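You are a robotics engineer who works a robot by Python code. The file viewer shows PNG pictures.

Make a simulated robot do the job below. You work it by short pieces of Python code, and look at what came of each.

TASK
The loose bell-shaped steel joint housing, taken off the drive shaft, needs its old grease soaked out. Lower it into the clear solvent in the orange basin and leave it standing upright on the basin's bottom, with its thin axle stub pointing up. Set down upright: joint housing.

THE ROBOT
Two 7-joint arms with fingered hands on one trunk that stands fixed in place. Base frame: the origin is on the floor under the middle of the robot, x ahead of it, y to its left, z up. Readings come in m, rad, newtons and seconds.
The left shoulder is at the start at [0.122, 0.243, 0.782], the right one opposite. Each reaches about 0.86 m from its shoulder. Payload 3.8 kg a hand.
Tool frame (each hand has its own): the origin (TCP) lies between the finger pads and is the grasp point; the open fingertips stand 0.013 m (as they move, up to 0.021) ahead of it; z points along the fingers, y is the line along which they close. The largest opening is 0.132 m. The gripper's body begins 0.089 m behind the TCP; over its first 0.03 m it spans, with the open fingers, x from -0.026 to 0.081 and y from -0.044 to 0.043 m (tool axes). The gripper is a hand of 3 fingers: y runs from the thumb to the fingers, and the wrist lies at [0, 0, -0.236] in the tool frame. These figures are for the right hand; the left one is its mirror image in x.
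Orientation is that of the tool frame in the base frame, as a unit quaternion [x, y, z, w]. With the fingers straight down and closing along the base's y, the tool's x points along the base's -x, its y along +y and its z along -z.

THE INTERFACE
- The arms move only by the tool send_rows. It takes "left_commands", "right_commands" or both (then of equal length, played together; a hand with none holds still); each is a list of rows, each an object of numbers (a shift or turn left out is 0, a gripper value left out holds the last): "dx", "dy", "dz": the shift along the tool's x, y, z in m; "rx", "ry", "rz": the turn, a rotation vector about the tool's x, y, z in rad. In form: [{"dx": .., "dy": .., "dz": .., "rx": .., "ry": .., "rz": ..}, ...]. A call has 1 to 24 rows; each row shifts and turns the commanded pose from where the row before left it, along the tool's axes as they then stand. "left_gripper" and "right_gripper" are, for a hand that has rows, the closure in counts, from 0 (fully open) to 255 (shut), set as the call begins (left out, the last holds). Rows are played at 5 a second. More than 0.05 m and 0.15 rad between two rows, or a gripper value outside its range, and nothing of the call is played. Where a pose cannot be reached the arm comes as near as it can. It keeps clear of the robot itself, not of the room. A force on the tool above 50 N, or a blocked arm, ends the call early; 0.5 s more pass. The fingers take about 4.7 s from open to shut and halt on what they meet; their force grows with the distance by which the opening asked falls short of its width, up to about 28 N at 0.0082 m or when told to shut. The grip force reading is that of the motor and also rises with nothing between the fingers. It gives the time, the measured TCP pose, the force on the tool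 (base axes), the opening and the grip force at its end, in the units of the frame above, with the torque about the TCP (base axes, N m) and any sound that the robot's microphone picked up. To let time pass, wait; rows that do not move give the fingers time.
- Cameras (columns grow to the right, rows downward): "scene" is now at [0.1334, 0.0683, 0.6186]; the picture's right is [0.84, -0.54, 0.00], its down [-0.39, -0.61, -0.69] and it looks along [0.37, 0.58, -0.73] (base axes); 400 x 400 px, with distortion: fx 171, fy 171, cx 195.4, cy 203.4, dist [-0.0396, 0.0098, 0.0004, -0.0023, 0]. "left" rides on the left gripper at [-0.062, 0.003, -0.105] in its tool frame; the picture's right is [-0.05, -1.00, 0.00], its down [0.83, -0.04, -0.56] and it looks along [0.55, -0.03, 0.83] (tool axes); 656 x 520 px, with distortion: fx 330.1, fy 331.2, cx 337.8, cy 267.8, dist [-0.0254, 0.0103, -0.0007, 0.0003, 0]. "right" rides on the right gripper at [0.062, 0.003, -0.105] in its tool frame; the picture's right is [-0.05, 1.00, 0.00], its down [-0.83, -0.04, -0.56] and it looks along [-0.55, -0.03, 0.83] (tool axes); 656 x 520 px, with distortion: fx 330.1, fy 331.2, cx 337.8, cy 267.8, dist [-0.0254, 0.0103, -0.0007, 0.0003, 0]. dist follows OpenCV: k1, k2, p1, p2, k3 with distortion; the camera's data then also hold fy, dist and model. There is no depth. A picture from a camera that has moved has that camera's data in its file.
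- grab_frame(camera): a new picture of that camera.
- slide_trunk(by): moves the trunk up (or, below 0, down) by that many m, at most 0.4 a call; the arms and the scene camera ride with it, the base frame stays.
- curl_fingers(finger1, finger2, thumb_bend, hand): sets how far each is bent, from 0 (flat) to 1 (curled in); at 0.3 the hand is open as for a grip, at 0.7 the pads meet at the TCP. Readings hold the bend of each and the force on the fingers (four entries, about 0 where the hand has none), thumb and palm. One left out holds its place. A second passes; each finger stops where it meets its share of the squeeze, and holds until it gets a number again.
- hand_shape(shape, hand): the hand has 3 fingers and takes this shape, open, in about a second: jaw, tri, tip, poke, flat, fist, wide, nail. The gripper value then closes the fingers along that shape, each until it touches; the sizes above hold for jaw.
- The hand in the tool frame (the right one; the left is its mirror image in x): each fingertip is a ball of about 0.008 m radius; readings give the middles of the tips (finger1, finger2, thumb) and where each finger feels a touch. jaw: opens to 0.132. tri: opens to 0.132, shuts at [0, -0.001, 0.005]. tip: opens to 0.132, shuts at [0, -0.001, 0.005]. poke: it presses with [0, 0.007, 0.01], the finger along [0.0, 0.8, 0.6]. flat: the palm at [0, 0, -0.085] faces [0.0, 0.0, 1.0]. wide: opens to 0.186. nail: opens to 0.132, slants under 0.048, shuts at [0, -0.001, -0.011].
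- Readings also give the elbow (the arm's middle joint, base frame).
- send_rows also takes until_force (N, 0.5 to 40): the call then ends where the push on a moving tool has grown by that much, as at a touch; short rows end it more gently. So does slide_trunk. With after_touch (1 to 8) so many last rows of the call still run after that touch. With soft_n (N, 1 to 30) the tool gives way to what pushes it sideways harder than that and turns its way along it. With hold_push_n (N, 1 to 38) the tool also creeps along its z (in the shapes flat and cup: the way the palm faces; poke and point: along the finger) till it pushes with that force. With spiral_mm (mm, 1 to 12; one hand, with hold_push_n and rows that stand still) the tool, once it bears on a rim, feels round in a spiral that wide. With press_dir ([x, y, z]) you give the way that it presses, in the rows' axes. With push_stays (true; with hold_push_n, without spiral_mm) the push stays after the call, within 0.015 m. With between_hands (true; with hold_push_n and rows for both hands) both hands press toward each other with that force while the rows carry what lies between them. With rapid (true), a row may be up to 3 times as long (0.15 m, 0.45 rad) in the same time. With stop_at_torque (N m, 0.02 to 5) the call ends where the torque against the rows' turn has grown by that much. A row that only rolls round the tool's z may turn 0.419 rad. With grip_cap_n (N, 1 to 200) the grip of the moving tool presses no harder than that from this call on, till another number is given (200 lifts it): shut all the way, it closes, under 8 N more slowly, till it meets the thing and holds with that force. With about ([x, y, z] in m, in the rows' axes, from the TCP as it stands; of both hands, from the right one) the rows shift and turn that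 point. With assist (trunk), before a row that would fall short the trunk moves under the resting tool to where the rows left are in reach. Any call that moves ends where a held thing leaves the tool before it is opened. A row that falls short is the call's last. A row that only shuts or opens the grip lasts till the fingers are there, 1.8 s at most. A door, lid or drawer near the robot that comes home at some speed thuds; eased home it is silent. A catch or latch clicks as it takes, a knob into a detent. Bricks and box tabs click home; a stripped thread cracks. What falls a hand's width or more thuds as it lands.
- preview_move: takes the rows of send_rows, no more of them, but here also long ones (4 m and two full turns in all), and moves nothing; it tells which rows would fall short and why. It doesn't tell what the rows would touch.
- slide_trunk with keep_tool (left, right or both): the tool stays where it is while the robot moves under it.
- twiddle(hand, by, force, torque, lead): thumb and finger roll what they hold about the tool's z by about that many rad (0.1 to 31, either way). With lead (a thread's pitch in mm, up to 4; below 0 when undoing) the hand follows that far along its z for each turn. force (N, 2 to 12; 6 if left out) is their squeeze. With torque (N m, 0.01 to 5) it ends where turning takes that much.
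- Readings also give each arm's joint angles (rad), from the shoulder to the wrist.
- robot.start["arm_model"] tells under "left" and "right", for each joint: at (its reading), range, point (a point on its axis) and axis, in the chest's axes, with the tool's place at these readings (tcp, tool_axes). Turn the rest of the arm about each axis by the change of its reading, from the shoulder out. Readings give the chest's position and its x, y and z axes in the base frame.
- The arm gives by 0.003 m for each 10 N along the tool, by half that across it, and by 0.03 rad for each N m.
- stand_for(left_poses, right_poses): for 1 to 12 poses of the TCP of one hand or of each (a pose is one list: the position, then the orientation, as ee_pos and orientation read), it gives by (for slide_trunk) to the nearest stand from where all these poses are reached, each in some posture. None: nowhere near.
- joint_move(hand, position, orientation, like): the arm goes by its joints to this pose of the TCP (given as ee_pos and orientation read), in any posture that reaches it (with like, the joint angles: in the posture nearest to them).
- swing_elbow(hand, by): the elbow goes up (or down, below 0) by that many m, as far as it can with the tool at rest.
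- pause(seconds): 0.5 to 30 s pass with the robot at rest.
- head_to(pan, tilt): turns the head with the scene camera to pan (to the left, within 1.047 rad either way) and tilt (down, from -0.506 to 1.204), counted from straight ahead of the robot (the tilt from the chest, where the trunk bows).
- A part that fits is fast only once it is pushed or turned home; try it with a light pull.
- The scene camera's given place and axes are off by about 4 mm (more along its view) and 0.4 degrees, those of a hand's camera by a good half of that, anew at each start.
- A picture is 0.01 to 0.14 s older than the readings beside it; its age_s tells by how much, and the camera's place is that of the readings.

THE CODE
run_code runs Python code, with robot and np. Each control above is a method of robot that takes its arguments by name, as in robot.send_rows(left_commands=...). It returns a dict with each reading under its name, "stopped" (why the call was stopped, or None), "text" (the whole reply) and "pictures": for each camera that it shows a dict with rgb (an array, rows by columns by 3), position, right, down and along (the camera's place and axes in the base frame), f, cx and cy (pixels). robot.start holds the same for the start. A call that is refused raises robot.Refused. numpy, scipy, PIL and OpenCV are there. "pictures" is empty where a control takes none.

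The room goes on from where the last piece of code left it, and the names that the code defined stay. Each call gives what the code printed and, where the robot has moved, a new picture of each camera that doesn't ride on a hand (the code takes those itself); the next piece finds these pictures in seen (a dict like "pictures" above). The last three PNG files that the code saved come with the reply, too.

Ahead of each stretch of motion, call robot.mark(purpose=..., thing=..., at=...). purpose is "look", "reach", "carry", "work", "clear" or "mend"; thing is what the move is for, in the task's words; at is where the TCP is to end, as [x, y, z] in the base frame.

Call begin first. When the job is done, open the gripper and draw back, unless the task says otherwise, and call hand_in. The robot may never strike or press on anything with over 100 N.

Request:
begin()

```text
The code runs in /workdir/runs/start0.
time: 0.0
left_ee_pos: [0.2449, 0.3651, 0.354]
left_orientation: [0.0, 1.0, 0.0, 0.001]
left_contact_force: [-0.6, 0.0, 0.4]
left_wrist_torque: [-0.01, -0.01, 0.01]
left_gripper_width: 0.1318
left_grasp_force: 0.1
left_shape: jaw
left_bend: [0.3, 0.3, 0.3]
left_finger forces: [0.0, 0.0, 0.0, 0.0, 0.0, 0.0]
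left_fingertips: [[-0.0113, 0.0736, 0.0044], [0.0121, 0.074, 0.0051], [-0.0001, -0.0749, 0.0049]]
left_joint angles: [0.061, 0.387, 0.405, 2.482, 0.555, -1.822, 1.66]
left_elbow: [-0.0495, 0.3727, 0.543]
right_ee_pos: [0.5614, 0.0019, 0.4118]
right_orientation: [0.001, 1.0, 0.0, 0.0]
right_contact_force: [-0.6, -0.4, -0.1]
right_wrist_torque: [0.01, 0.03, 0.0]
right_gripper_width: 0.1316
right_grasp_force: 0.0
right_shape: jaw
right_bend: [0.3, 0.3, 0.3]
right_finger forces: [0.0, 0.0, 0.0, 0.1, 0.0, 0.1]
right_fingertips: [[0.0118, 0.074, 0.005], [-0.0123, 0.0742, 0.0044], [-0.0004, -0.0752, 0.0041]]
right_joint angles: [1.855, 0.609, -1.155, 1.511, 1.162, -1.574, -0.297]
right_elbow: [0.4458, -0.2772, 0.6607]
trunk travel left (down, up): [-0.098, 0.383]
chest position: [0.1071, 0.0003, 0.7959]
chest axes: [[0.7118, 0.0, -0.7023], [0.0, 1.0, 0.0], [0.7023, 0.0, 0.7118]]
head pan, tilt: [1.005, 0.812]
at 0 s; pictures: scene
```

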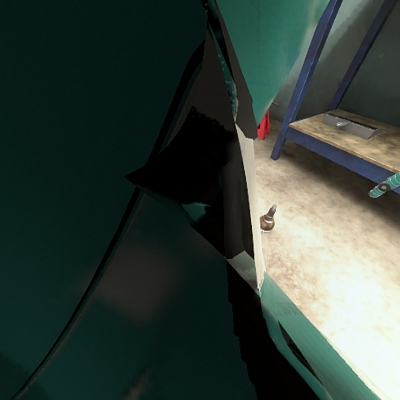

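```python
from PIL import Image
import json
print(robot.start.keys())
print(robot.start['arm_model'])
pics={}
for c in ['scene','left','right']:
    r=robot.grab_frame(camera=c)
    p=r['pictures'][c]; pics[c]=p
    print(c,{k:v for k,v in p.items() if k!='rgb'})
    im=Image.fromarray(p['rgb'])
    if c=='scene': im=im.resize((1000,1000),Image.LANCZOS)
    im.save(c+'.png')
```

```text
dict_keys(['stopped', 'text', 'time', 'left_ee_pos', 'left_orientation', 'left_contact_force', 'left_wrist_torque', 'left_gripper_width', 'left_grasp_force', 'left_shape', 'left_bend', 'left_finger forces', 'left_fingertips', 'left_joint angles', 'left_elbow', 'right_ee_pos', 'right_orientation', 'right_contact_force', 'right_wrist_torque', 'right_gripper_width', 'right_grasp_force', 'right_shape', 'right_bend', 'right_finger forces', 'right_fingertips', 'right_joint angles', 'right_elbow', 'trunk travel left (down, up)', 'chest position', 'chest axes', 'head pan, tilt', 'pictures', 'arm_model'])
{'left': {'at': [0.06126, 0.38834, 0.40422, 2.48238, 0.55501, -1.82177, 1.65981], 'range': [[-1.15192, 2.96706], [-0.40143, 2.56563], [-2.56563, 2.56563], [0.03491, 2.51327], [-2.86234, 2.86234], [-2.00713, 2.00713], [-3.00197, 3.00197]], 'point': [[0.02, 0.1739, 0.0], [0.0213, 0.2429, 0.0], [0.0272, 0.2795, -0.0893], [0.068, 0.3751, -0.2918], [0.1393, 0.3818, -0.2224], [0.2431, 0.3644, -0.0495], [0.2817, 0.3644, -0.0887]], 'axis': [[0.0, -0.9553, -0.2955], [0.9981, -0.0181, 0.0585], [-0.061, -0.3781, 0.9238], [0.3976, -0.8581, -0.3249], [-0.5125, 0.086, -0.8544], [-0.0632, -0.9961, -0.0624], [-0.7022, -0.0001, 0.712]], 'slides': [False, False, False, False, False, False, False], 'tcp': [0.409, 0.3645, -0.2178], 'tool_axes': [[-0.712, -0.0001, -0.7022], [-0.0001, 1.0, 0.0], [0.7022, 0.0001, -0.712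]]}, 'right': {'at': [1.85546, 0.6086, -1.15454, 1.51146, 1.16239, -1.57394, -0.29671], 'range': [[-1.15192, 2.96706], [-0.40143, 2.56563], [-2.56563, 2.56563], [0.03491, 2.51327], [-2.86234, 2.86234], [-2.00713, 2.00713], [-3.00197, 3.00197]], 'point': [[0.02, -0.1739, 0.0], [0.0396, -0.2352, 0.025], [0.128, -0.2556, 0.0584], [0.3389, -0.2745, 0.1419], [0.3854, -0.1914, 0.1715], [0.4272, 0.002, 0.2136], [0.4659, 0.002, 0.1745]], 'axis': [[0.0, -0.9553, 0.2955], [0.2809, -0.2836, -0.9169], [0.9144, -0.2111, 0.3454], [-0.3748, -0.1188, 0.9195], [0.207, 0.956, 0.2079], [0.6806, -0.2934, 0.6714], [0.7022, -0.0006, -0.712]], 'slides': [False, False, False, False, False, False, False], 'tcp': [0.5932, 0.0019, 0.0453], 'tool_axes': [[-0.712, 0.0011, -0.7022], [0.0012, 1.0, 0.0003], [0.7022, -0.0006, -0.712]]}}
scene {'position': array([0.1334, 0.0683, 0.6186]), 'right': array([ 0.8443, -0.5358,  0.    ]), 'down': array([-0.389 , -0.6129, -0.6878]), 'along': array([ 0.3685,  0.5807, -0.7259]), 'f': 171.0, 'cx': 195.4, 'cy': 203.4, 'fy': 171.0, 'dist': array([-0.0396,  0.0098,  0.0004, -0.0023,  0.    ]), 'model': 'radial', 'age_s': 0.026}
left {'position': array([0.3078, 0.3672, 0.4601]), 'right': array([ 5.430e-02, -9.985e-01, -5.000e-04]), 'down': array([-0.8305, -0.0454,  0.5552]), 'along': array([-0.5544, -0.0298, -0.8317]), 'f': 330.1, 'cx': 337.8, 'cy': 267.8, 'fy': 331.2, 'dist': array([-0.0254,  0.0103, -0.0007,  0.0003,  0.    ]), 'model': 'radial', 'age_s': 0.046}
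right {'position': array([0.4999, 0.0041, 0.5162]), 'right': array([ 5.240e-02,  9.986e-01, -4.000e-04]), 'down': array([ 0.8305, -0.0434,  0.5554]), 'along': array([ 0.5546, -0.0294, -0.8316]), 'f': 330.1, 'cx': 337.8, 'cy': 267.8, 'fy': 331.2, 'dist': array([-0.0254,  0.0103, -0.0007,  0.0003,  0.    ]), 'model': 'radial', 'age_s': 0.022}
at 0 s; pictures: scene.png, left.png, right.png
```

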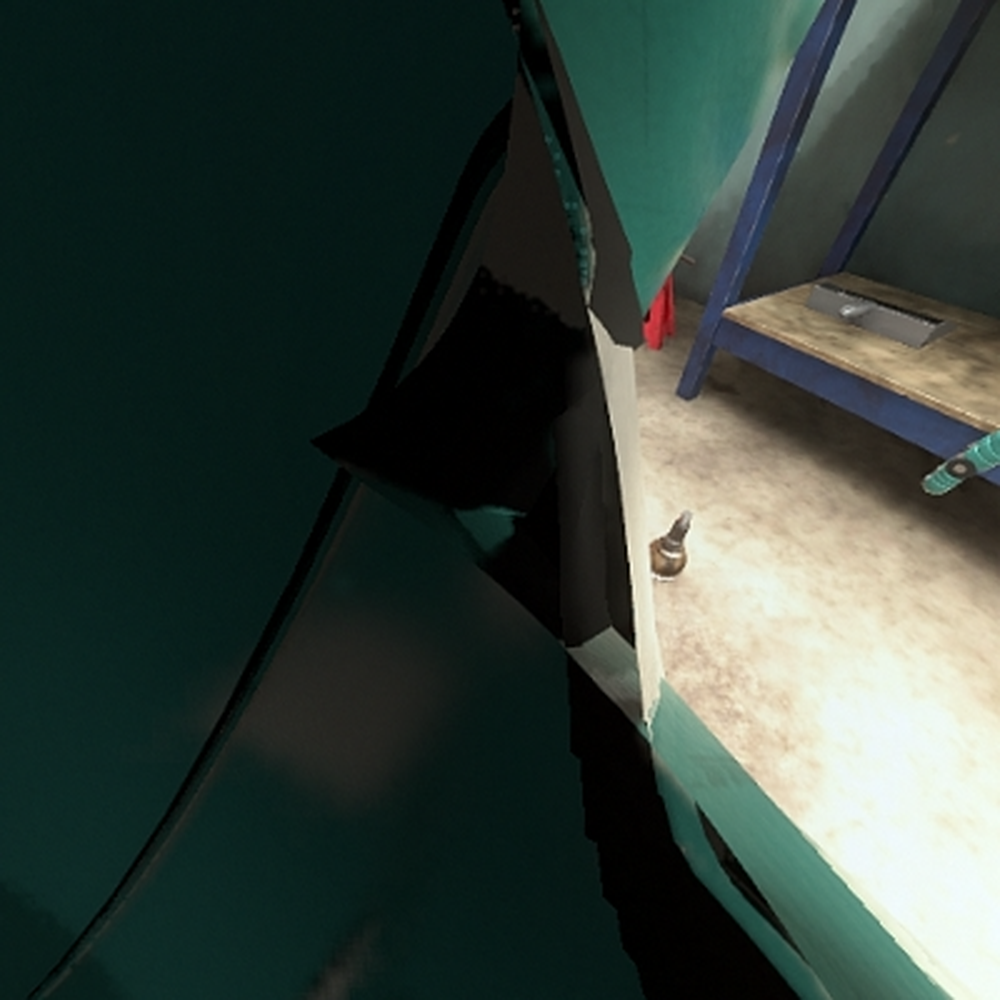

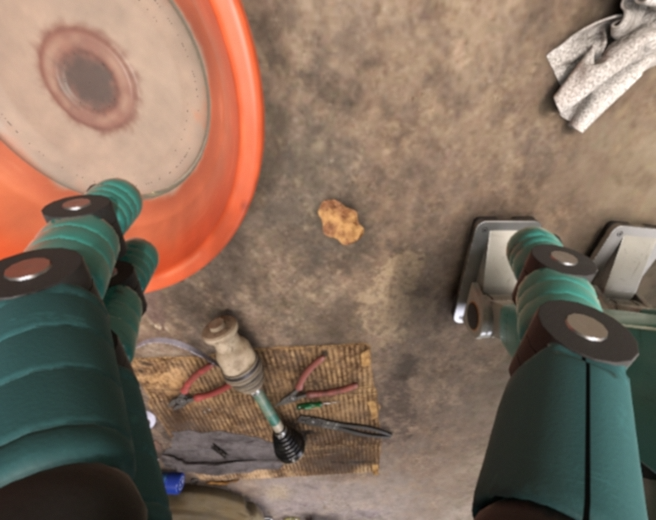

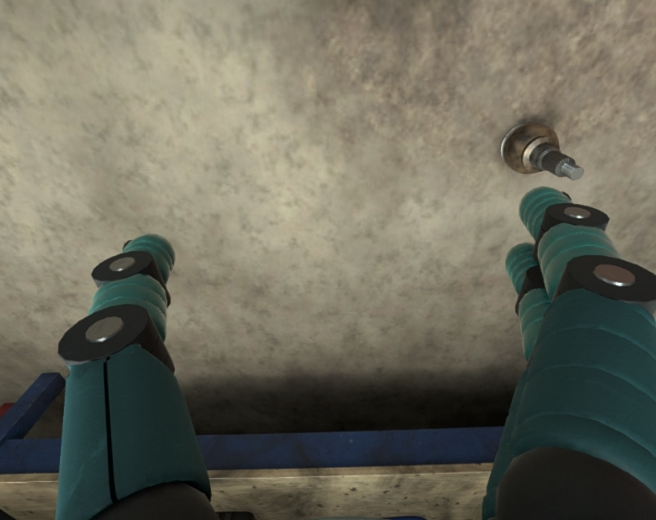

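```python
import cv2
from scipy.spatial.transform import Rotation as R
def K(p): return np.array([[p['f'],0,p['cx']],[0,p.get('fy',p['f']),p['cy']],[0,0,1]])
def ray(p,u,v):
    x,y=cv2.undistortPoints(np.array([[[u,v]]],float),K(p),np.array(p['dist']))[0,0]
    d=x*np.array(p['right'])+y*np.array(p['down'])+np.array(p['along'])
    return np.array(p['position']),d/np.linalg.norm(d)
def onz(p,u,v,z=0):
    o,d=ray(p,u,v); return o+d*(z-o[2])/d[2]
def proj(p,P):
    P=np.atleast_2d(P).astype(float)-p['position']
    M=np.array([p['right'],p['down'],p['along']])
    return cv2.projectPoints(P@M.T,np.zeros(3),np.zeros(3),K(p),np.array(p['dist']))[0][:,0]
def tri(*obs):
    A=np.zeros((3,3));b=np.zeros(3);rs=[]
    for p,u,v in obs:
        o,d=ray(p,u,v);M=np.eye(3)-np.outer(d,d);A+=M;b+=M@o;rs.append((o,M))
    X=np.linalg.solve(A,b)
    return X,[np.linalg.norm(M@(X-o)) for o,M in rs]
def crop(p,box,s,name):
    im=Image.fromarray(p['rgb']).crop(box); im=im.resize((im.width*s,im.height*s),Image.BICUBIC); im.save(name)
crop(pics['right'],(485,105,605,195),8,'a.png')
crop(pics['scene'],(250,195,290,240),20,'b.png')
crop(pics['left'],(0,0,328,320),3,'c.png')
print(onz(pics['right'],529,147),onz(pics['scene'],266,226))
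print(tri((pics['right'],577,173),(pics['scene'],275,205.5)))
```

```text
[0.63934025 0.28810615 0.        ] [0.6394218  0.27677605 0.        ]
(array([0.63620005, 0.28003898, 0.1333743 ]), [np.float64(0.0002402718490621043), np.float64(0.00024027184906217188)])
at 0 s; pictures: a.png, b.png, c.png
```

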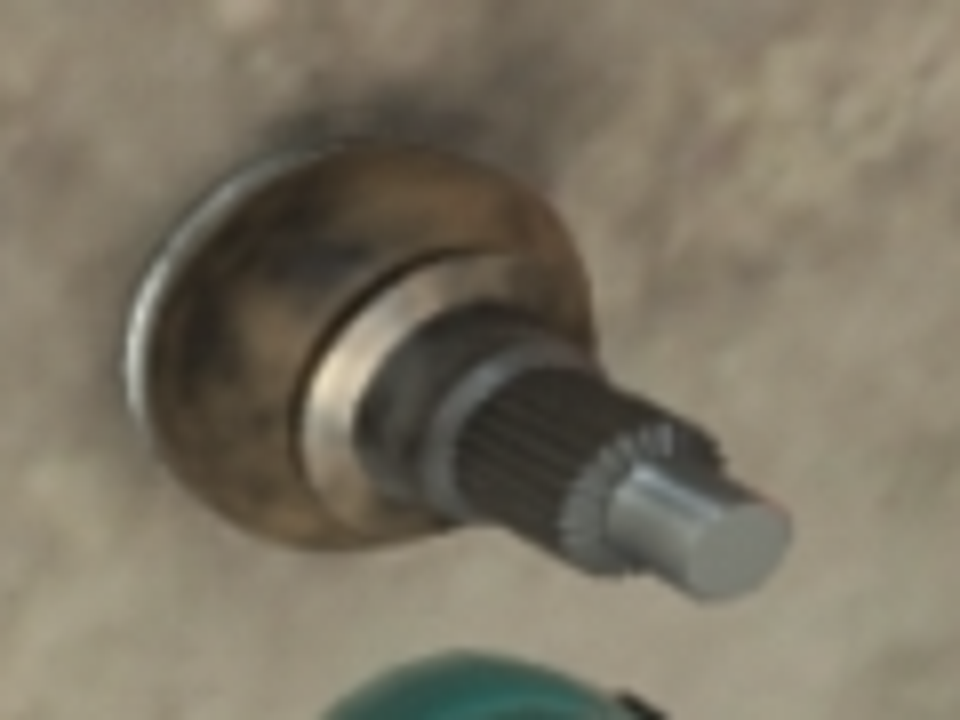

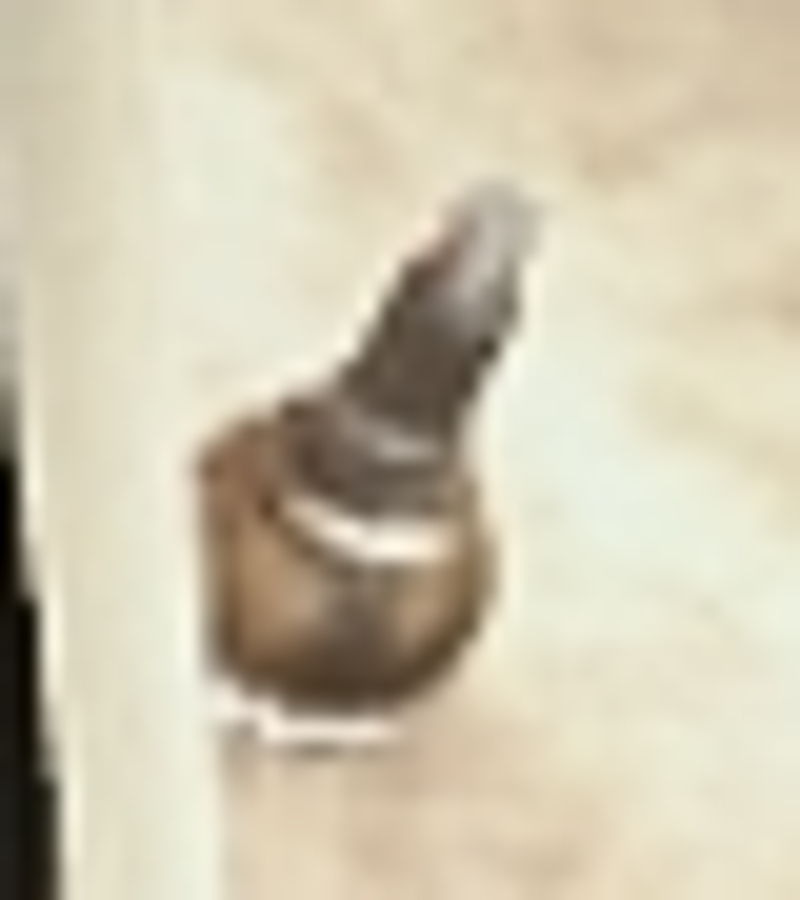

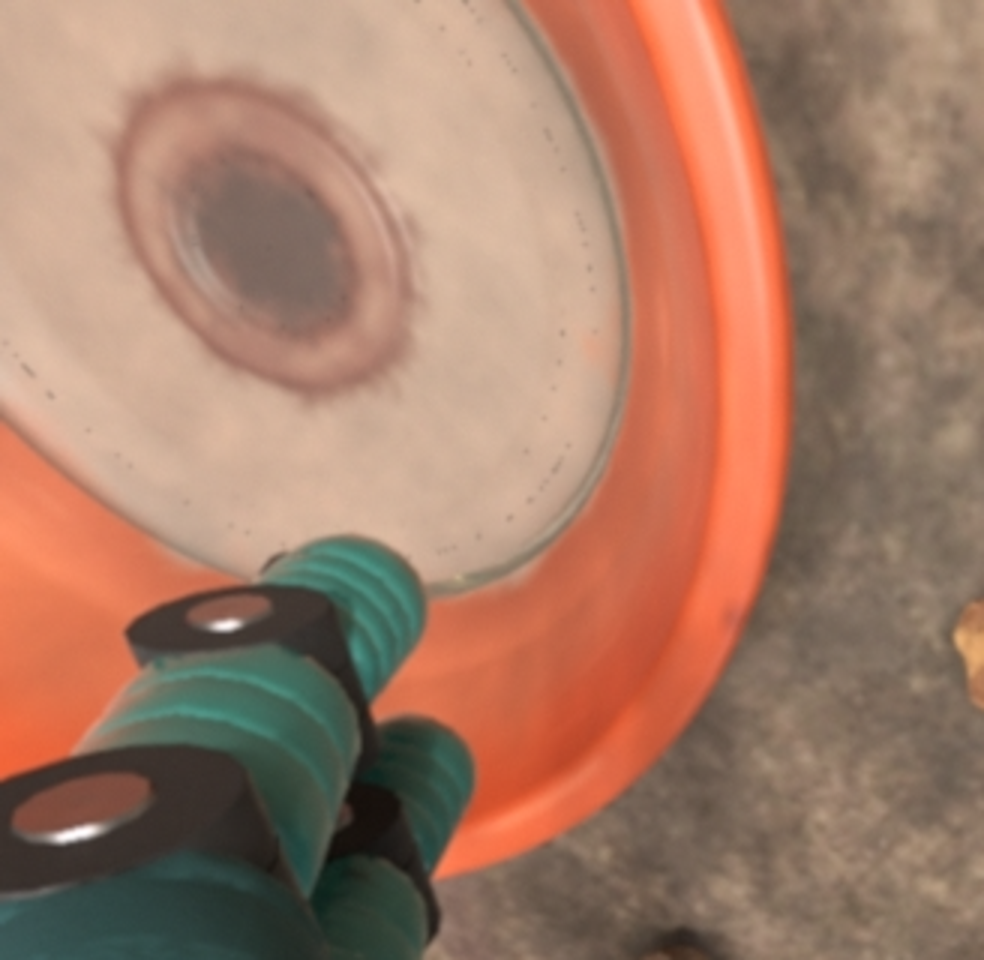

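```python
from scipy.optimize import least_squares
def fitc(P):
    P=np.array(P)[:,:2];A=np.c_[2*P,np.ones(len(P))];s=np.linalg.lstsq(A,(P**2).sum(1),rcond=None)[0]
    r=np.sqrt(s[2]+s[0]**2+s[1]**2);return s[:2].round(4),round(r,4),np.abs(np.linalg.norm(P-s[:2],axis=1)-r).max().round(4)
L=pics['left']
rim=np.array([(722,0),(760,120),(785,250),(794,380),(785,520),(750,635),(700,715),(620,795),(540,845),(445,877)])/3
liq=np.array([(522,0),(580,100),(620,220),(632,330),(615,450),(570,530),(510,578),(440,596),(220,572),(120,512),(0,412)])/3
st=np.array([(200,78),(130,120),(118,190),(160,290),(240,365),(320,392),(390,355),(410,280),(370,175),(290,102)])/3
for z in [0,0.01,0.03,0.05,0.08,0.1,0.12,0.15]:
    print(z,'rim',fitc([onz(L,*q,z) for q in rim]),'liq',fitc([onz(L,*q,z) for q in liq]),'st',fitc([onz(L,*q,z) for q in st]))
Rr=pics['right']
H=np.array([0.6365,0.2805])
def onaxis(p,u,v,H):
    o,d=ray(p,u,v);t=np.dot(H-o[:2],d[:2])/np.dot(d[:2],d[:2]);return o+t*d,t
for n,(u,v) in dict(top=(740,550),spl=(645,500),sh=(510,430),col=(445,395)).items():
    print(n,onaxis(Rr,485+u/8-.5,105+v/8-.5,H))
qd=[0,1,0,0]
for yaw in [0,45,90,135,180,-135,-90,-45]:
    q=(R.from_euler('z',yaw,degrees=True)*R.from_quat(qd)).as_quat().tolist()
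    a=robot.stand_for(left_poses=[[0.637,0.281,0.09]+q])
    b=robot.stand_for(left_poses=[[0.25,0.65,0.09]+q])
    print(yaw,a['text'],'|',b['text'])
```

```text
0 rim (array([0.2368, 0.7762]), np.float64(0.3192), np.float64(0.0014)) liq (array([0.2561, 0.6782]), np.float64(0.1548), np.float64(0.002)) st (array([0.2583, 0.6711]), np.float64(0.0557), np.float64(0.0009))
0.01 rim (array([0.2383, 0.7673]), np.float64(0.3123), np.float64(0.0013)) liq (array([0.2572, 0.6714]), np.float64(0.1514), np.float64(0.002)) st (array([0.2594, 0.6645]), np.float64(0.0545), np.float64(0.0009))
0.03 rim (array([0.2414, 0.7495]), np.float64(0.2984), np.float64(0.0013)) liq (array([0.2595, 0.6579]), np.float64(0.1447), np.float64(0.0019)) st (array([0.2616, 0.6513]), np.float64(0.052), np.float64(0.0009))
0.05 rim (array([0.2445, 0.7317]), np.float64(0.2845), np.float64(0.0012)) liq (array([0.2617, 0.6444]), np.float64(0.138), np.float64(0.0018)) st (array([0.2637, 0.6381]), np.float64(0.0496), np.float64(0.0008))
0.08 rim (array([0.2491, 0.7051]), np.float64(0.2637), np.float64(0.0011)) liq (array([0.2651, 0.6241]), np.float64(0.1279), np.float64(0.0017)) st (array([0.2669, 0.6183]), np.float64(0.046), np.float64(0.0008))
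0.1 rim (array([0.2522, 0.6873]), np.float64(0.2498), np.float64(0.0011)) liq (array([0.2674, 0.6106]), np.float64(0.1212), np.float64(0.0016)) st (array([0.2691, 0.6051]), np.float64(0.0436), np.float64(0.0007))
0.12 rim (array([0.2553, 0.6695]), np.float64(0.236), np.float64(0.001)) liq (array([0.2696, 0.5971]), np.float64(0.1144), np.float64(0.0015)) st (array([0.2712, 0.5918]), np.float64(0.0411), np.float64(0.0007))
0.15 rim (array([0.2599, 0.6428]), np.float64(0.2151), np.float64(0.0009)) liq (array([0.273 , 0.5768]), np.float64(0.1043), np.float64(0.0014)) st (array([0.2745, 0.572 ]), np.float64(0.0375), np.float64(0.0006))
top (array([0.6366556 , 0.28042299, 0.1325949 ]), np.float64(0.4921477015096721))
spl (array([0.63668706, 0.28040739, 0.10806751]), np.float64(0.5114964388968842))
sh (array([0.63685522, 0.28032388, 0.06864272]), np.float64(0.5434739015767279))
col (array([0.63678785, 0.28035737, 0.04708812]), np.float64(0.561357612397987))
0 by: None | by: None
45 by: None | by: None
90 by: None | by: None
135 by: None | by: None
180 by: None | by: None
-135 by: None | by: None
-90 by: None | by: None
-45 by: None | by: None
at 0 s; pictures: scene
```

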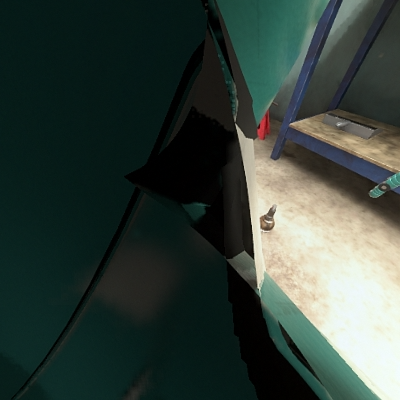

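```python
def ori(az,tilt,roll=0):
    # fingers lean outward toward azimuth az by tilt; roll about tool z (0: camera on the far/upper side)
    return R.from_euler('z',az,degrees=True)*R.from_euler('y',-tilt,degrees=True)*R.from_quat(qd)*R.from_euler('z',roll,degrees=True)
print(ori(0,30).as_matrix().round(2))
am=robot.start['arm_model']['left']
pts=np.array(am['point']);print(np.linalg.norm(np.diff(pts,axis=0),axis=1),np.linalg.norm(pts[5]-am['tcp']))
for z in [0.09,0.11,0.125]:
  for tilt in [0,10,20,30,45,60,75]:
    a=robot.stand_for(left_poses=[[0.637,0.281,z]+ori(4,tilt).as_quat().tolist()])
    b=robot.stand_for(left_poses=[[0.26,0.66,z+0.005]+ori(72,tilt).as_quat().tolist()])
    print(z,tilt,a['text'],'|',b['text'])
```

```text
[[-0.87  0.    0.5 ]
 [ 0.    1.    0.  ]
 [-0.5   0.   -0.87]]
[0.06901225 0.0966895  0.22761865 0.09972432 0.20241445 0.05501454] 0.23632120091096354
0.09 0 by: None | by: None
0.09 10 by: None | by: None
0.09 20 by: None | by: 0.0
0.09 30 by: None | by: 0.0
0.09 45 by: None | by: 0.0
0.09 60 by: None | by: None
0.09 75 by: None | by: None
0.11 0 by: None | by: None
0.11 10 by: None | by: 0.0
0.11 20 by: None | by: 0.0
0.11 30 by: None | by: 0.0
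0.11 45 by: None | by: 0.0
0.11 60 by: None | by: None
0.11 75 by: None | by: None
0.125 0 by: None | by: None
0.125 10 by: None | by: 0.0
0.125 20 by: None | by: 0.0
0.125 30 by: None | by: 0.0
0.125 45 by: None | by: 0.0
0.125 60 by: None | by: 0.0
0.125 75 by: None | by: None
at 0 s; pictures: scene
```

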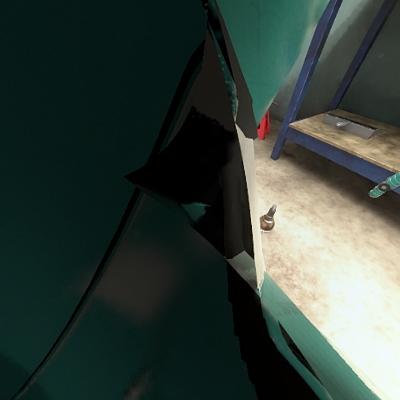

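```python
S=robot.start
def pose(r,h='left'): return np.array(r[h+'_ee_pos']),R.from_quat(r[h+'_orientation'])
def row(p0,R0,p1,R1):
    d=R0.inv().apply(np.array(p1)-p0);w=(R0.inv()*R1).as_rotvec()
    return dict(zip(['dx','dy','dz','rx','ry','rz'],map(float,[*d,*w])))
p0,R0=pose(S)
for tilt in [20,35,45]:
  for z in [0.09,0.12,0.2]:
    r=robot.preview_move(left_commands=[row(p0,R0,[0.637,0.281,z],ori(4,tilt))])
    print(tilt,z,r['text'])
print(r)
for x in [0.4,0.5,0.55,0.58,0.6,0.62]:
    print(x,robot.stand_for(left_poses=[[x,0.281,0.09]+ori(4,35).as_quat().tolist()])['text'])
```

```text
20 0.09 every row is in reach
left fingertips at the last pose, as now bent (base frame): [[0.645, 0.355, 0.089], [0.622, 0.354, 0.081], [0.644, 0.206, 0.086]]
20 0.12 every row is in reach
left fingertips at the last pose, as now bent (base frame): [[0.645, 0.355, 0.119], [0.622, 0.354, 0.111], [0.644, 0.206, 0.116]]
20 0.2 every row is in reach
left fingertips at the last pose, as now bent (base frame): [[0.645, 0.355, 0.199], [0.622, 0.354, 0.191], [0.644, 0.206, 0.196]]
35 0.09 every row is in reach
left fingertips at the last pose, as now bent (base frame): [[0.644, 0.355, 0.092], [0.625, 0.354, 0.078], [0.644, 0.206, 0.086]]
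35 0.12 every row is in reach
left fingertips at the last pose, as now bent (base frame): [[0.644, 0.355, 0.122], [0.625, 0.354, 0.108], [0.645, 0.206, 0.116]]
35 0.2 every row is in reach
left fingertips at the last pose, as now bent (base frame): [[0.645, 0.355, 0.202], [0.625, 0.354, 0.188], [0.645, 0.206, 0.196]]
45 0.09 every row is in reach
left fingertips at the last pose, as now bent (base frame): [[0.644, 0.355, 0.094], [0.627, 0.354, 0.077], [0.645, 0.206, 0.086]]
45 0.12 every row is in reach
left fingertips at the last pose, as now bent (base frame): [[0.644, 0.355, 0.124], [0.627, 0.354, 0.107], [0.645, 0.206, 0.116]]
45 0.2 every row is in reach
left fingertips at the last pose, as now bent (base frame): [[0.644, 0.355, 0.204], [0.627, 0.354, 0.187], [0.645, 0.206, 0.196]]
{'stopped': None, 'text': 'every row is in reach\nleft fingertips at the last pose, as now bent (base frame): [[0.644, 0.355, 0.204], [0.627, 0.354, 0.187], [0.645, 0.206, 0.196]]', 'every row is in reach': '', 'left fingertips at the last pose, as now bent (base frame)': [[0.644, 0.355, 0.204], [0.627, 0.354, 0.187], [0.645, 0.206, 0.196]], 'pictures': {}}
0.4 by: 0.0
0.5 by: 0.0
0.55 by: 0.0
0.58 by: None
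0.6 by: None
0.62 by: None
at 0 s; pictures: scene
```

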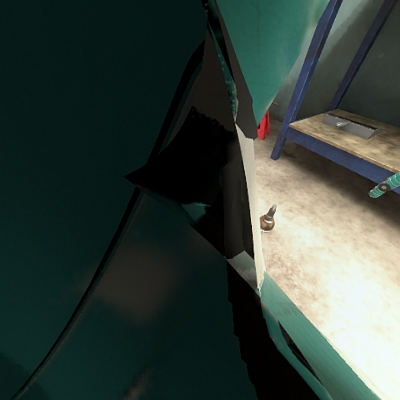

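```python
def prev(poses,start=None):
    p,Rq=start or (p0,R0);rows=[]
    for p1,R1 in poses:
        rows.append(row(p,Rq,p1,R1));p,Rq=np.array(p1),R1
    return robot.preview_move(left_commands=rows)['text'].split('\nleft fingertips')[0]
for tilt in [0,5,10,15,20,30]:
  for roll in [0,-90,90]:
    print(tilt,roll,prev([([0.62,0.281,0.2],ori(4,tilt,roll)),([0.637,0.281,0.085],ori(4,tilt,roll)),([0.6,0.3,0.3],ori(10,tilt,roll)),([0.26,0.66,0.3],ori(70,tilt,roll)),([0.26,0.66,0.085],ori(70,tilt,roll))]))
```

```text
0 0 left hand would fall short: row 2, 3, 5 (row 2: the arm is stretched; short by 0.065 m and 0.0 rad; the last pose is in reach with the trunk moved by -0.05 m; with assist the robot looks for a place from which the rows are in reach)
0 -90 left hand would fall short: row 2, 3, 5 (row 2: joint 7 at its end (1 is at the shoulder); short by 0.065 m and 0.0 rad; the last pose is in reach with the trunk moved by -0.05 m; with assist the robot looks for a place from which the rows are in reach)
0 90 left hand would fall short: row 2, 3, 5 (row 2: the arm is stretched; short by 0.064 m and 0.0 rad; the last pose is in reach with the trunk moved by -0.05 m; with assist the robot looks for a place from which the rows are in reach)
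5 0 left hand would fall short: row 2 (row 2: the arm is stretched; short by 0.045 m and 0.0 rad; another posture of the arm reaches the last pose; with assist the robot looks for a place from which the rows are in reach)
5 -90 left hand would fall short: row 2 (row 2: joint 7 at its end (1 is at the shoulder); short by 0.045 m and 0.0 rad; another posture of the arm reaches the last pose; with assist the robot looks for a place from which the rows are in reach)
5 90 left hand would fall short: row 2 (row 2: the arm is stretched; short by 0.045 m and 0.0 rad; another posture of the arm reaches the last pose; with assist the robot looks for a place from which the rows are in reach)
10 0 left hand would fall short: row 2 (row 2: the arm is stretched; short by 0.029 m and 0.0 rad; another posture of the arm reaches the last pose; with assist the robot looks for a place from which the rows are in reach)
10 -90 left hand would fall short: row 2 (row 2: joint 7 at its end (1 is at the shoulder); short by 0.028 m and 0.0 rad; another posture of the arm reaches the last pose; with assist the robot looks for a place from which the rows are in reach)
10 90 left hand would fall short: row 2 (row 2: the arm is stretched; short by 0.028 m and 0.0 rad; another posture of the arm reaches the last pose; with assist the robot looks for a place from which the rows are in reach)
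15 0 left hand would fall short: row 2 (row 2: the arm is stretched; short by 0.015 m and 0.0 rad; another posture of the arm reaches the last pose; with assist the robot looks for a place from which the rows are in reach)
15 -90 left hand would fall short: row 2 (row 2: joint 7 at its end (1 is at the shoulder); short by 0.015 m and 0.0 rad; another posture of the arm reaches the last pose; with assist the robot looks for a place from which the rows are in reach)
15 90 left hand would fall short: row 2 (row 2: the arm is stretched; short by 0.014 m and 0.0 rad; another posture of the arm reaches the last pose; with assist the robot looks for a place from which the rows are in reach)
20 0 left hand would fall short: row 2 (row 2: the arm is stretched; short by 0.005 m and 0.0 rad; another posture of the arm reaches the last pose; with assist the robot looks for a place from which the rows are in reach)
20 -90 left hand would fall short: row 2 (row 2: joint 7 at its end (1 is at the shoulder); short by 0.005 m and 0.0 rad; another posture of the arm reaches the last pose; with assist the robot looks for a place from which the rows are in reach)
20 90 left hand would fall short: row 2 (row 2: the arm is stretched; short by 0.004 m and 0.0 rad; another posture of the arm reaches the last pose; with assist the robot looks for a place from which the rows are in reach)
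30 0 every row is in reach
30 -90 every row is in reach
30 90 every row is in reach
at 0 s; pictures: scene
```

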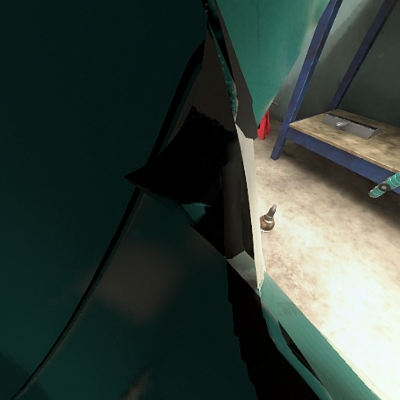

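```python
for tilt in [0,5,10,15,20]:
    print(tilt,prev([([0.637,0.281,0.085],ori(4,tilt))]))
crop(L,(20,10,160,150),7,'a.png')
a=np.array(Image.open('a.png')).astype(float);a=(a-a.mean((0,1)))*2.2+128
Image.fromarray(a.clip(0,255).astype('uint8')).save('a.png')
# housing diameters from the right picture
def wid(a,b,z):
    A=onz(Rr,485+a[0]/8-.5,105+a[1]/8-.5,z);B=onz(Rr,485+b[0]/8-.5,105+b[1]/8-.5,z);return np.linalg.norm(A-B).round(4),((A+B)/2).round(4)
print(wid((690,422),(595,574),0.108),wid((770,500),(710,600),0.133),wid((480,170),(260,535),0.02))
```

```text
0 left hand would fall short: row 1 (row 1: the arm is stretched; short by 0.053 m and 0.0 rad; no clear posture reaches the last pose from here; with assist the robot looks for a place from which the rows are in reach)
5 left hand would fall short: row 1 (row 1: the arm is stretched; short by 0.039 m and 0.017 rad; the last pose is in reach with the trunk moved by -0.05 m; with assist the robot looks for a place from which the rows are in reach)
10 left hand would fall short: row 1 (row 1: the arm is stretched; short by 0.026 m and 0.017 rad; the last pose is in reach with the trunk moved by -0.05 m; with assist the robot looks for a place from which the rows are in reach)
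15 left hand would fall short: row 1 (row 1: the arm is stretched; short by 0.014 m and 0.0 rad; the last pose is in reach with the trunk moved by -0.05 m; with assist the robot looks for a place from which the rows are in reach)
20 left hand would fall short: row 1 (row 1: the arm is stretched; short by 0.005 m and 0.0 rad; the last pose is in reach with the trunk moved by -0.05 m; with assist the robot looks for a place from which the rows are in reach)
(np.float64(0.0244), array([0.6366, 0.2799, 0.108 ])) (np.float64(0.0152), array([0.6366, 0.2801, 0.133 ])) (np.float64(0.0681), array([0.6375, 0.2799, 0.02  ]))
at 0 s; pictures: scene, a.png
```

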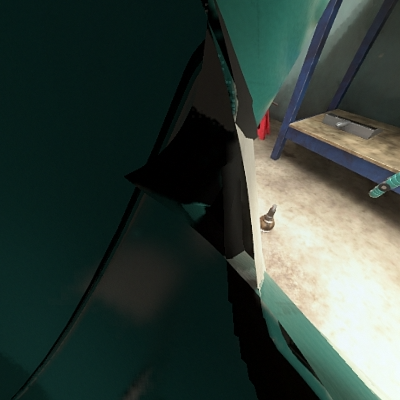

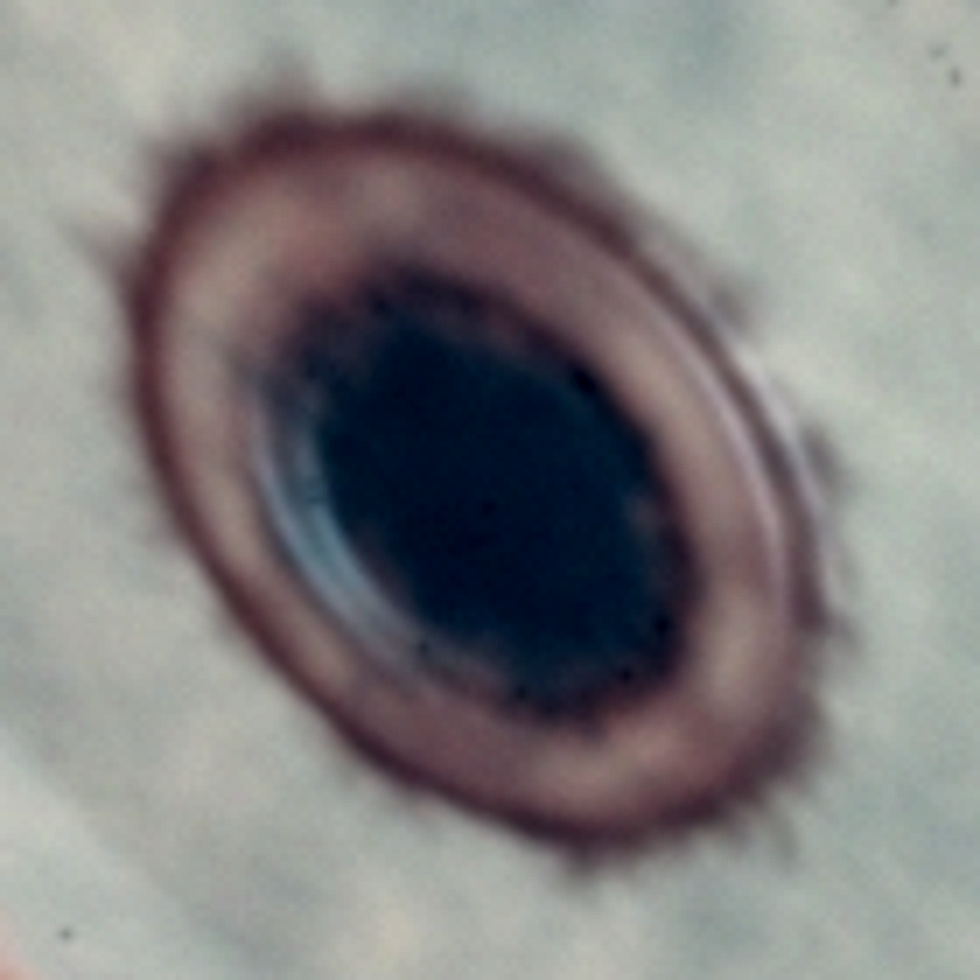

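```python
def rows_of(poses,start):
    p,Rq=start;rows=[]
    for p1,R1 in poses:
        rows.append(row(p,Rq,p1,R1));p,Rq=np.array(p1),R1
    return rows
def bez(C,t):
    C=[np.array(c,float) for c in C]
    while len(C)>1: C=[(1-t)*a+t*b for a,b in zip(C,C[1:])]
    return C[0]
def path(C,Ra,Rb,n,ease=0.7):
    ts=np.linspace(0,1,400);P=np.array([bez(C,t) for t in ts]);s=np.r_[0,np.cumsum(np.linalg.norm(np.diff(P,axis=0),axis=1))];s/=s[-1]
    w=(Ra.inv()*Rb).as_rotvec();out=[]
    for i in range(1,n+1):
        u=i/n;u=(1-ease)*u+ease*(3*u*u-2*u**3)
        out.append((bez(C,np.interp(u,s,ts)),Ra*R.from_rotvec(w*u)))
    return out
def show(r,keys=('ee_pos','orientation','contact_force','wrist_torque','gripper_width','grasp_force','finger forces','fingertips','joint angles','elbow')):
    print('stopped',r['stopped'],'t',r['time'])
    for k in keys: print(' ',k,r['left_'+k])
    print('  chest',r['chest position'],r['trunk travel left (down, up)'],'right',r['right_ee_pos'])
def snap(c,name=None):
    p=robot.grab_frame(camera=c)['pictures'][c];im=Image.fromarray(p['rgb'])
    im=im.resize((1000,1000) if c=='scene' else (1312,1040),Image.BICUBIC);im.save((name or c)+'.png');return p
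Rg=ori(4,10)
G=np.array([0.6365,0.2805,0.092]);pre=G-0.085*Rg.apply([0,0,1])
robot.mark(purpose='reach',thing='joint housing',at=G.tolist())
r=robot.slide_trunk(by=-0.06);show(r)
p,Rq=pose(r)
ps=path([p,[0.56,0.285,0.29],pre],Rq,Rg,14)
t=prev(ps+[(G,Rg)],(p,Rq));print(t)
if t.startswith('every'):
    r=robot.send_rows(left_commands=rows_of(ps,(p,Rq)),left_gripper=115);show(r)
    L1=snap('left');S1=snap('scene')
```

```text
stopped None t 1.9
  ee_pos [0.2459, 0.3644, 0.2949]
  orientation [0.0, 1.0, 0.0, 0.001]
  contact_force [0.9, 0.5, 0.2]
  wrist_torque [0.01, -0.01, 0.01]
  gripper_width 0.1318
  grasp_force 0.0
  finger forces [0.0, 0.0, 0.0, 0.0, 0.0, 0.1]
  fingertips [[-0.0113, 0.0736, 0.0044], [0.0121, 0.074, 0.0051], [-0.0001, -0.0749, 0.0049]]
  joint angles [0.031, 0.389, 0.417, 2.51, 0.567, -1.773, 1.663]
  elbow [-0.0488, 0.377, 0.4964]
  chest [0.1256, -0.0, 0.7363] [-0.038, 0.443] right [0.5602, 0.0023, 0.3525]
every row is in reach
stopped None t 5.1
  ee_pos [0.6214, 0.2792, 0.1728]
  orientation [-0.033, 0.996, 0.002, 0.085]
  contact_force [-0.1, -0.5, -0.6]
  wrist_torque [0.01, -0.02, 0.0]
  gripper_width 0.0721
  grasp_force 0.0
  finger forces [0.0, 0.0, 0.1, 0.1, 0.1, 0.0]
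  fingertips [[-0.0116, 0.044, 0.0056], [0.0122, 0.0439, 0.0055], [0.0, -0.0447, 0.0033]]
  joint angles [1.098, 0.51, -0.077, 1.33, 0.37, -1.401, 1.888]
  elbow [0.2905, 0.3398, 0.4384]
  chest [0.1256, -0.0, 0.7364] [-0.038, 0.443] right [0.5602, 0.0023, 0.3521]
at 5 s; pictures: scene, left.png, scene.png
```

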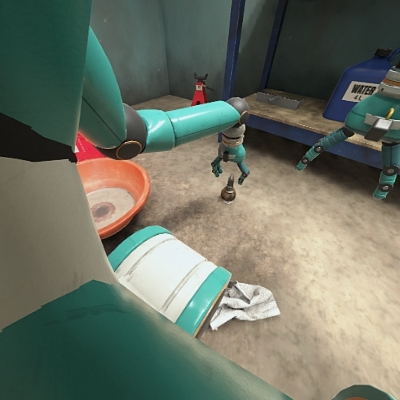

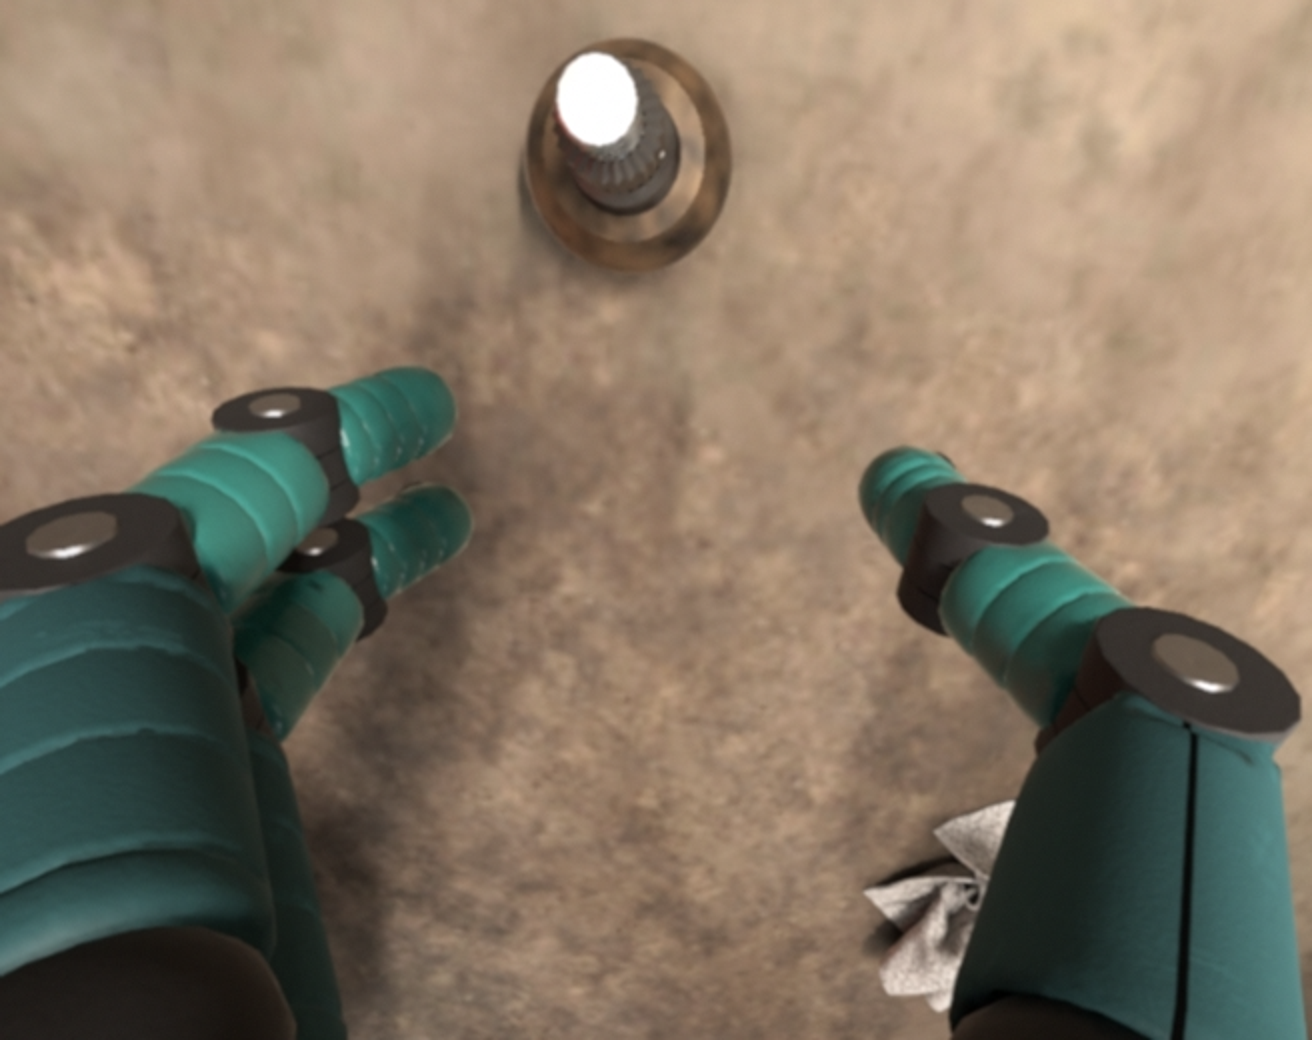

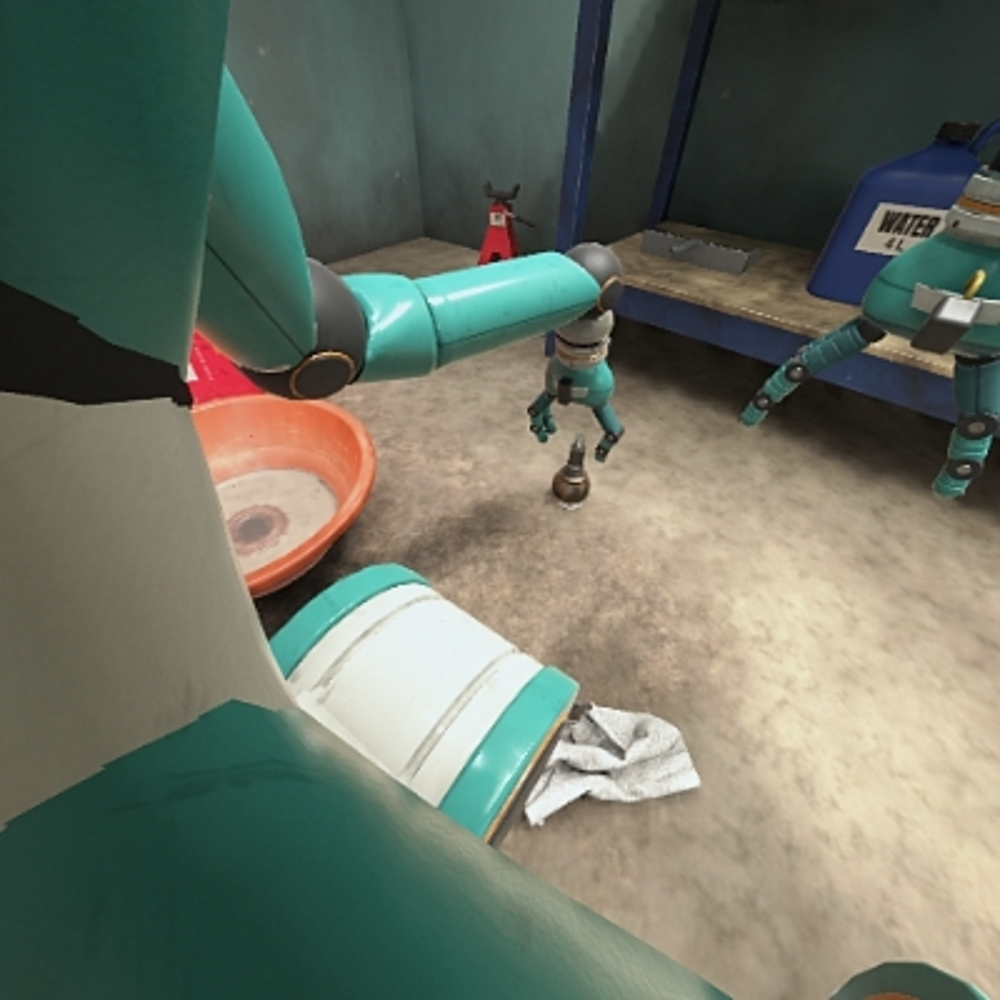

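```python
print(tri((L1,597/2-.25,99/2-.25),(Rr,577,173.3)))
print(onz(L1,597/2-.25,99/2-.25,0.133))
bell=np.array([(628,38),(732,160),(635,271),(526,165),(700,72),(705,238),(555,232)])/2-.25
print(fitc([onz(L1,*q,0.03) for q in bell]))
rimS=np.array([(200,404),(260,394),(320,400),(360,422),(377,462),(362,510),(320,555),(255,596)])/2.5-.3
liqS=np.array([(218,484),(260,469),(305,470),(333,492),(335,515)])/2.5-.3
for z in [0.09,0.1,0.11,0.12,0.13,0.14]:
    print(z,fitc([onz(S1,*q,z) for q in rimS]),fitc([onz(L,*q,z) for q in rim]),fitc([onz(S1,*q,z) for q in rimS]+[onz(L,*q,z) for q in rim]))
for z in [0,0.01,0.02,0.03,0.04,0.05]:
    print(z,fitc([onz(S1,*q,z) for q in liqS]+[onz(L,*q,z) for q in liq]))
print(tri((S1,256/2.5-.3,526/2.5-.3),(L,89,80)))
crop(S1,(65,120,165,250),8,'a.png')
print(S1['position'],onz(S1,80,158,0.0))
```

```text
(array([0.67599377, 0.31446032, 0.07885936]), [np.float64(0.02044003305586028), np.float64(0.020440033055860146)])
[0.6871471 0.3021936 0.133    ]
(array([0.6863, 0.3015]), np.float64(0.0353), np.float64(0.0004))
0.09 (array([0.2567, 0.7238]), np.float64(0.2641), np.float64(0.0015)) (array([0.2507, 0.6962]), np.float64(0.2568), np.float64(0.0011)) (array([0.251, 0.717]), np.float64(0.2701), np.float64(0.0147))
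0.1 (array([0.2546, 0.7095]), np.float64(0.2584), np.float64(0.0014)) (array([0.2522, 0.6873]), np.float64(0.2498), np.float64(0.0011)) (array([0.2528, 0.7043]), np.float64(0.2613), np.float64(0.0089))
0.11 (array([0.2525, 0.6952]), np.float64(0.2528), np.float64(0.0014)) (array([0.2538, 0.6784]), np.float64(0.2429), np.float64(0.001)) (array([0.2546, 0.6915]), np.float64(0.2525), np.float64(0.0042))
0.12 (array([0.2504, 0.6809]), np.float64(0.2472), np.float64(0.0014)) (array([0.2553, 0.6695]), np.float64(0.236), np.float64(0.001)) (array([0.2564, 0.6786]), np.float64(0.2437), np.float64(0.0037))
0.13 (array([0.2484, 0.6666]), np.float64(0.2416), np.float64(0.0013)) (array([0.2568, 0.6606]), np.float64(0.229), np.float64(0.001)) (array([0.2582, 0.6656]), np.float64(0.2348), np.float64(0.008))
0.14 (array([0.2463, 0.6523]), np.float64(0.2359), np.float64(0.0013)) (array([0.2584, 0.6517]), np.float64(0.2221), np.float64(0.001)) (array([0.2599, 0.6525]), np.float64(0.226), np.float64(0.0135))
0 (array([0.2584, 0.6821]), np.float64(0.157), np.float64(0.0115))
0.01 (array([0.2583, 0.6737]), np.float64(0.1525), np.float64(0.0091))
0.02 (array([0.2582, 0.6654]), np.float64(0.148), np.float64(0.0067))
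0.03 (array([0.2582, 0.6571]), np.float64(0.1435), np.float64(0.0043))
0.04 (array([0.2582, 0.6489]), np.float64(0.1391), np.float64(0.0058))
0.05 (array([0.2583, 0.6406]), np.float64(0.1347), np.float64(0.0073))
(array([0.26378225, 0.65440661, 0.02397077]), [np.float64(0.0012387338180729743), np.float64(0.0012387338180728476)])
[0.1588 0.0522 0.5594] [0.40047838 1.18399714 0.        ]
at 5 s; pictures: a.png
```

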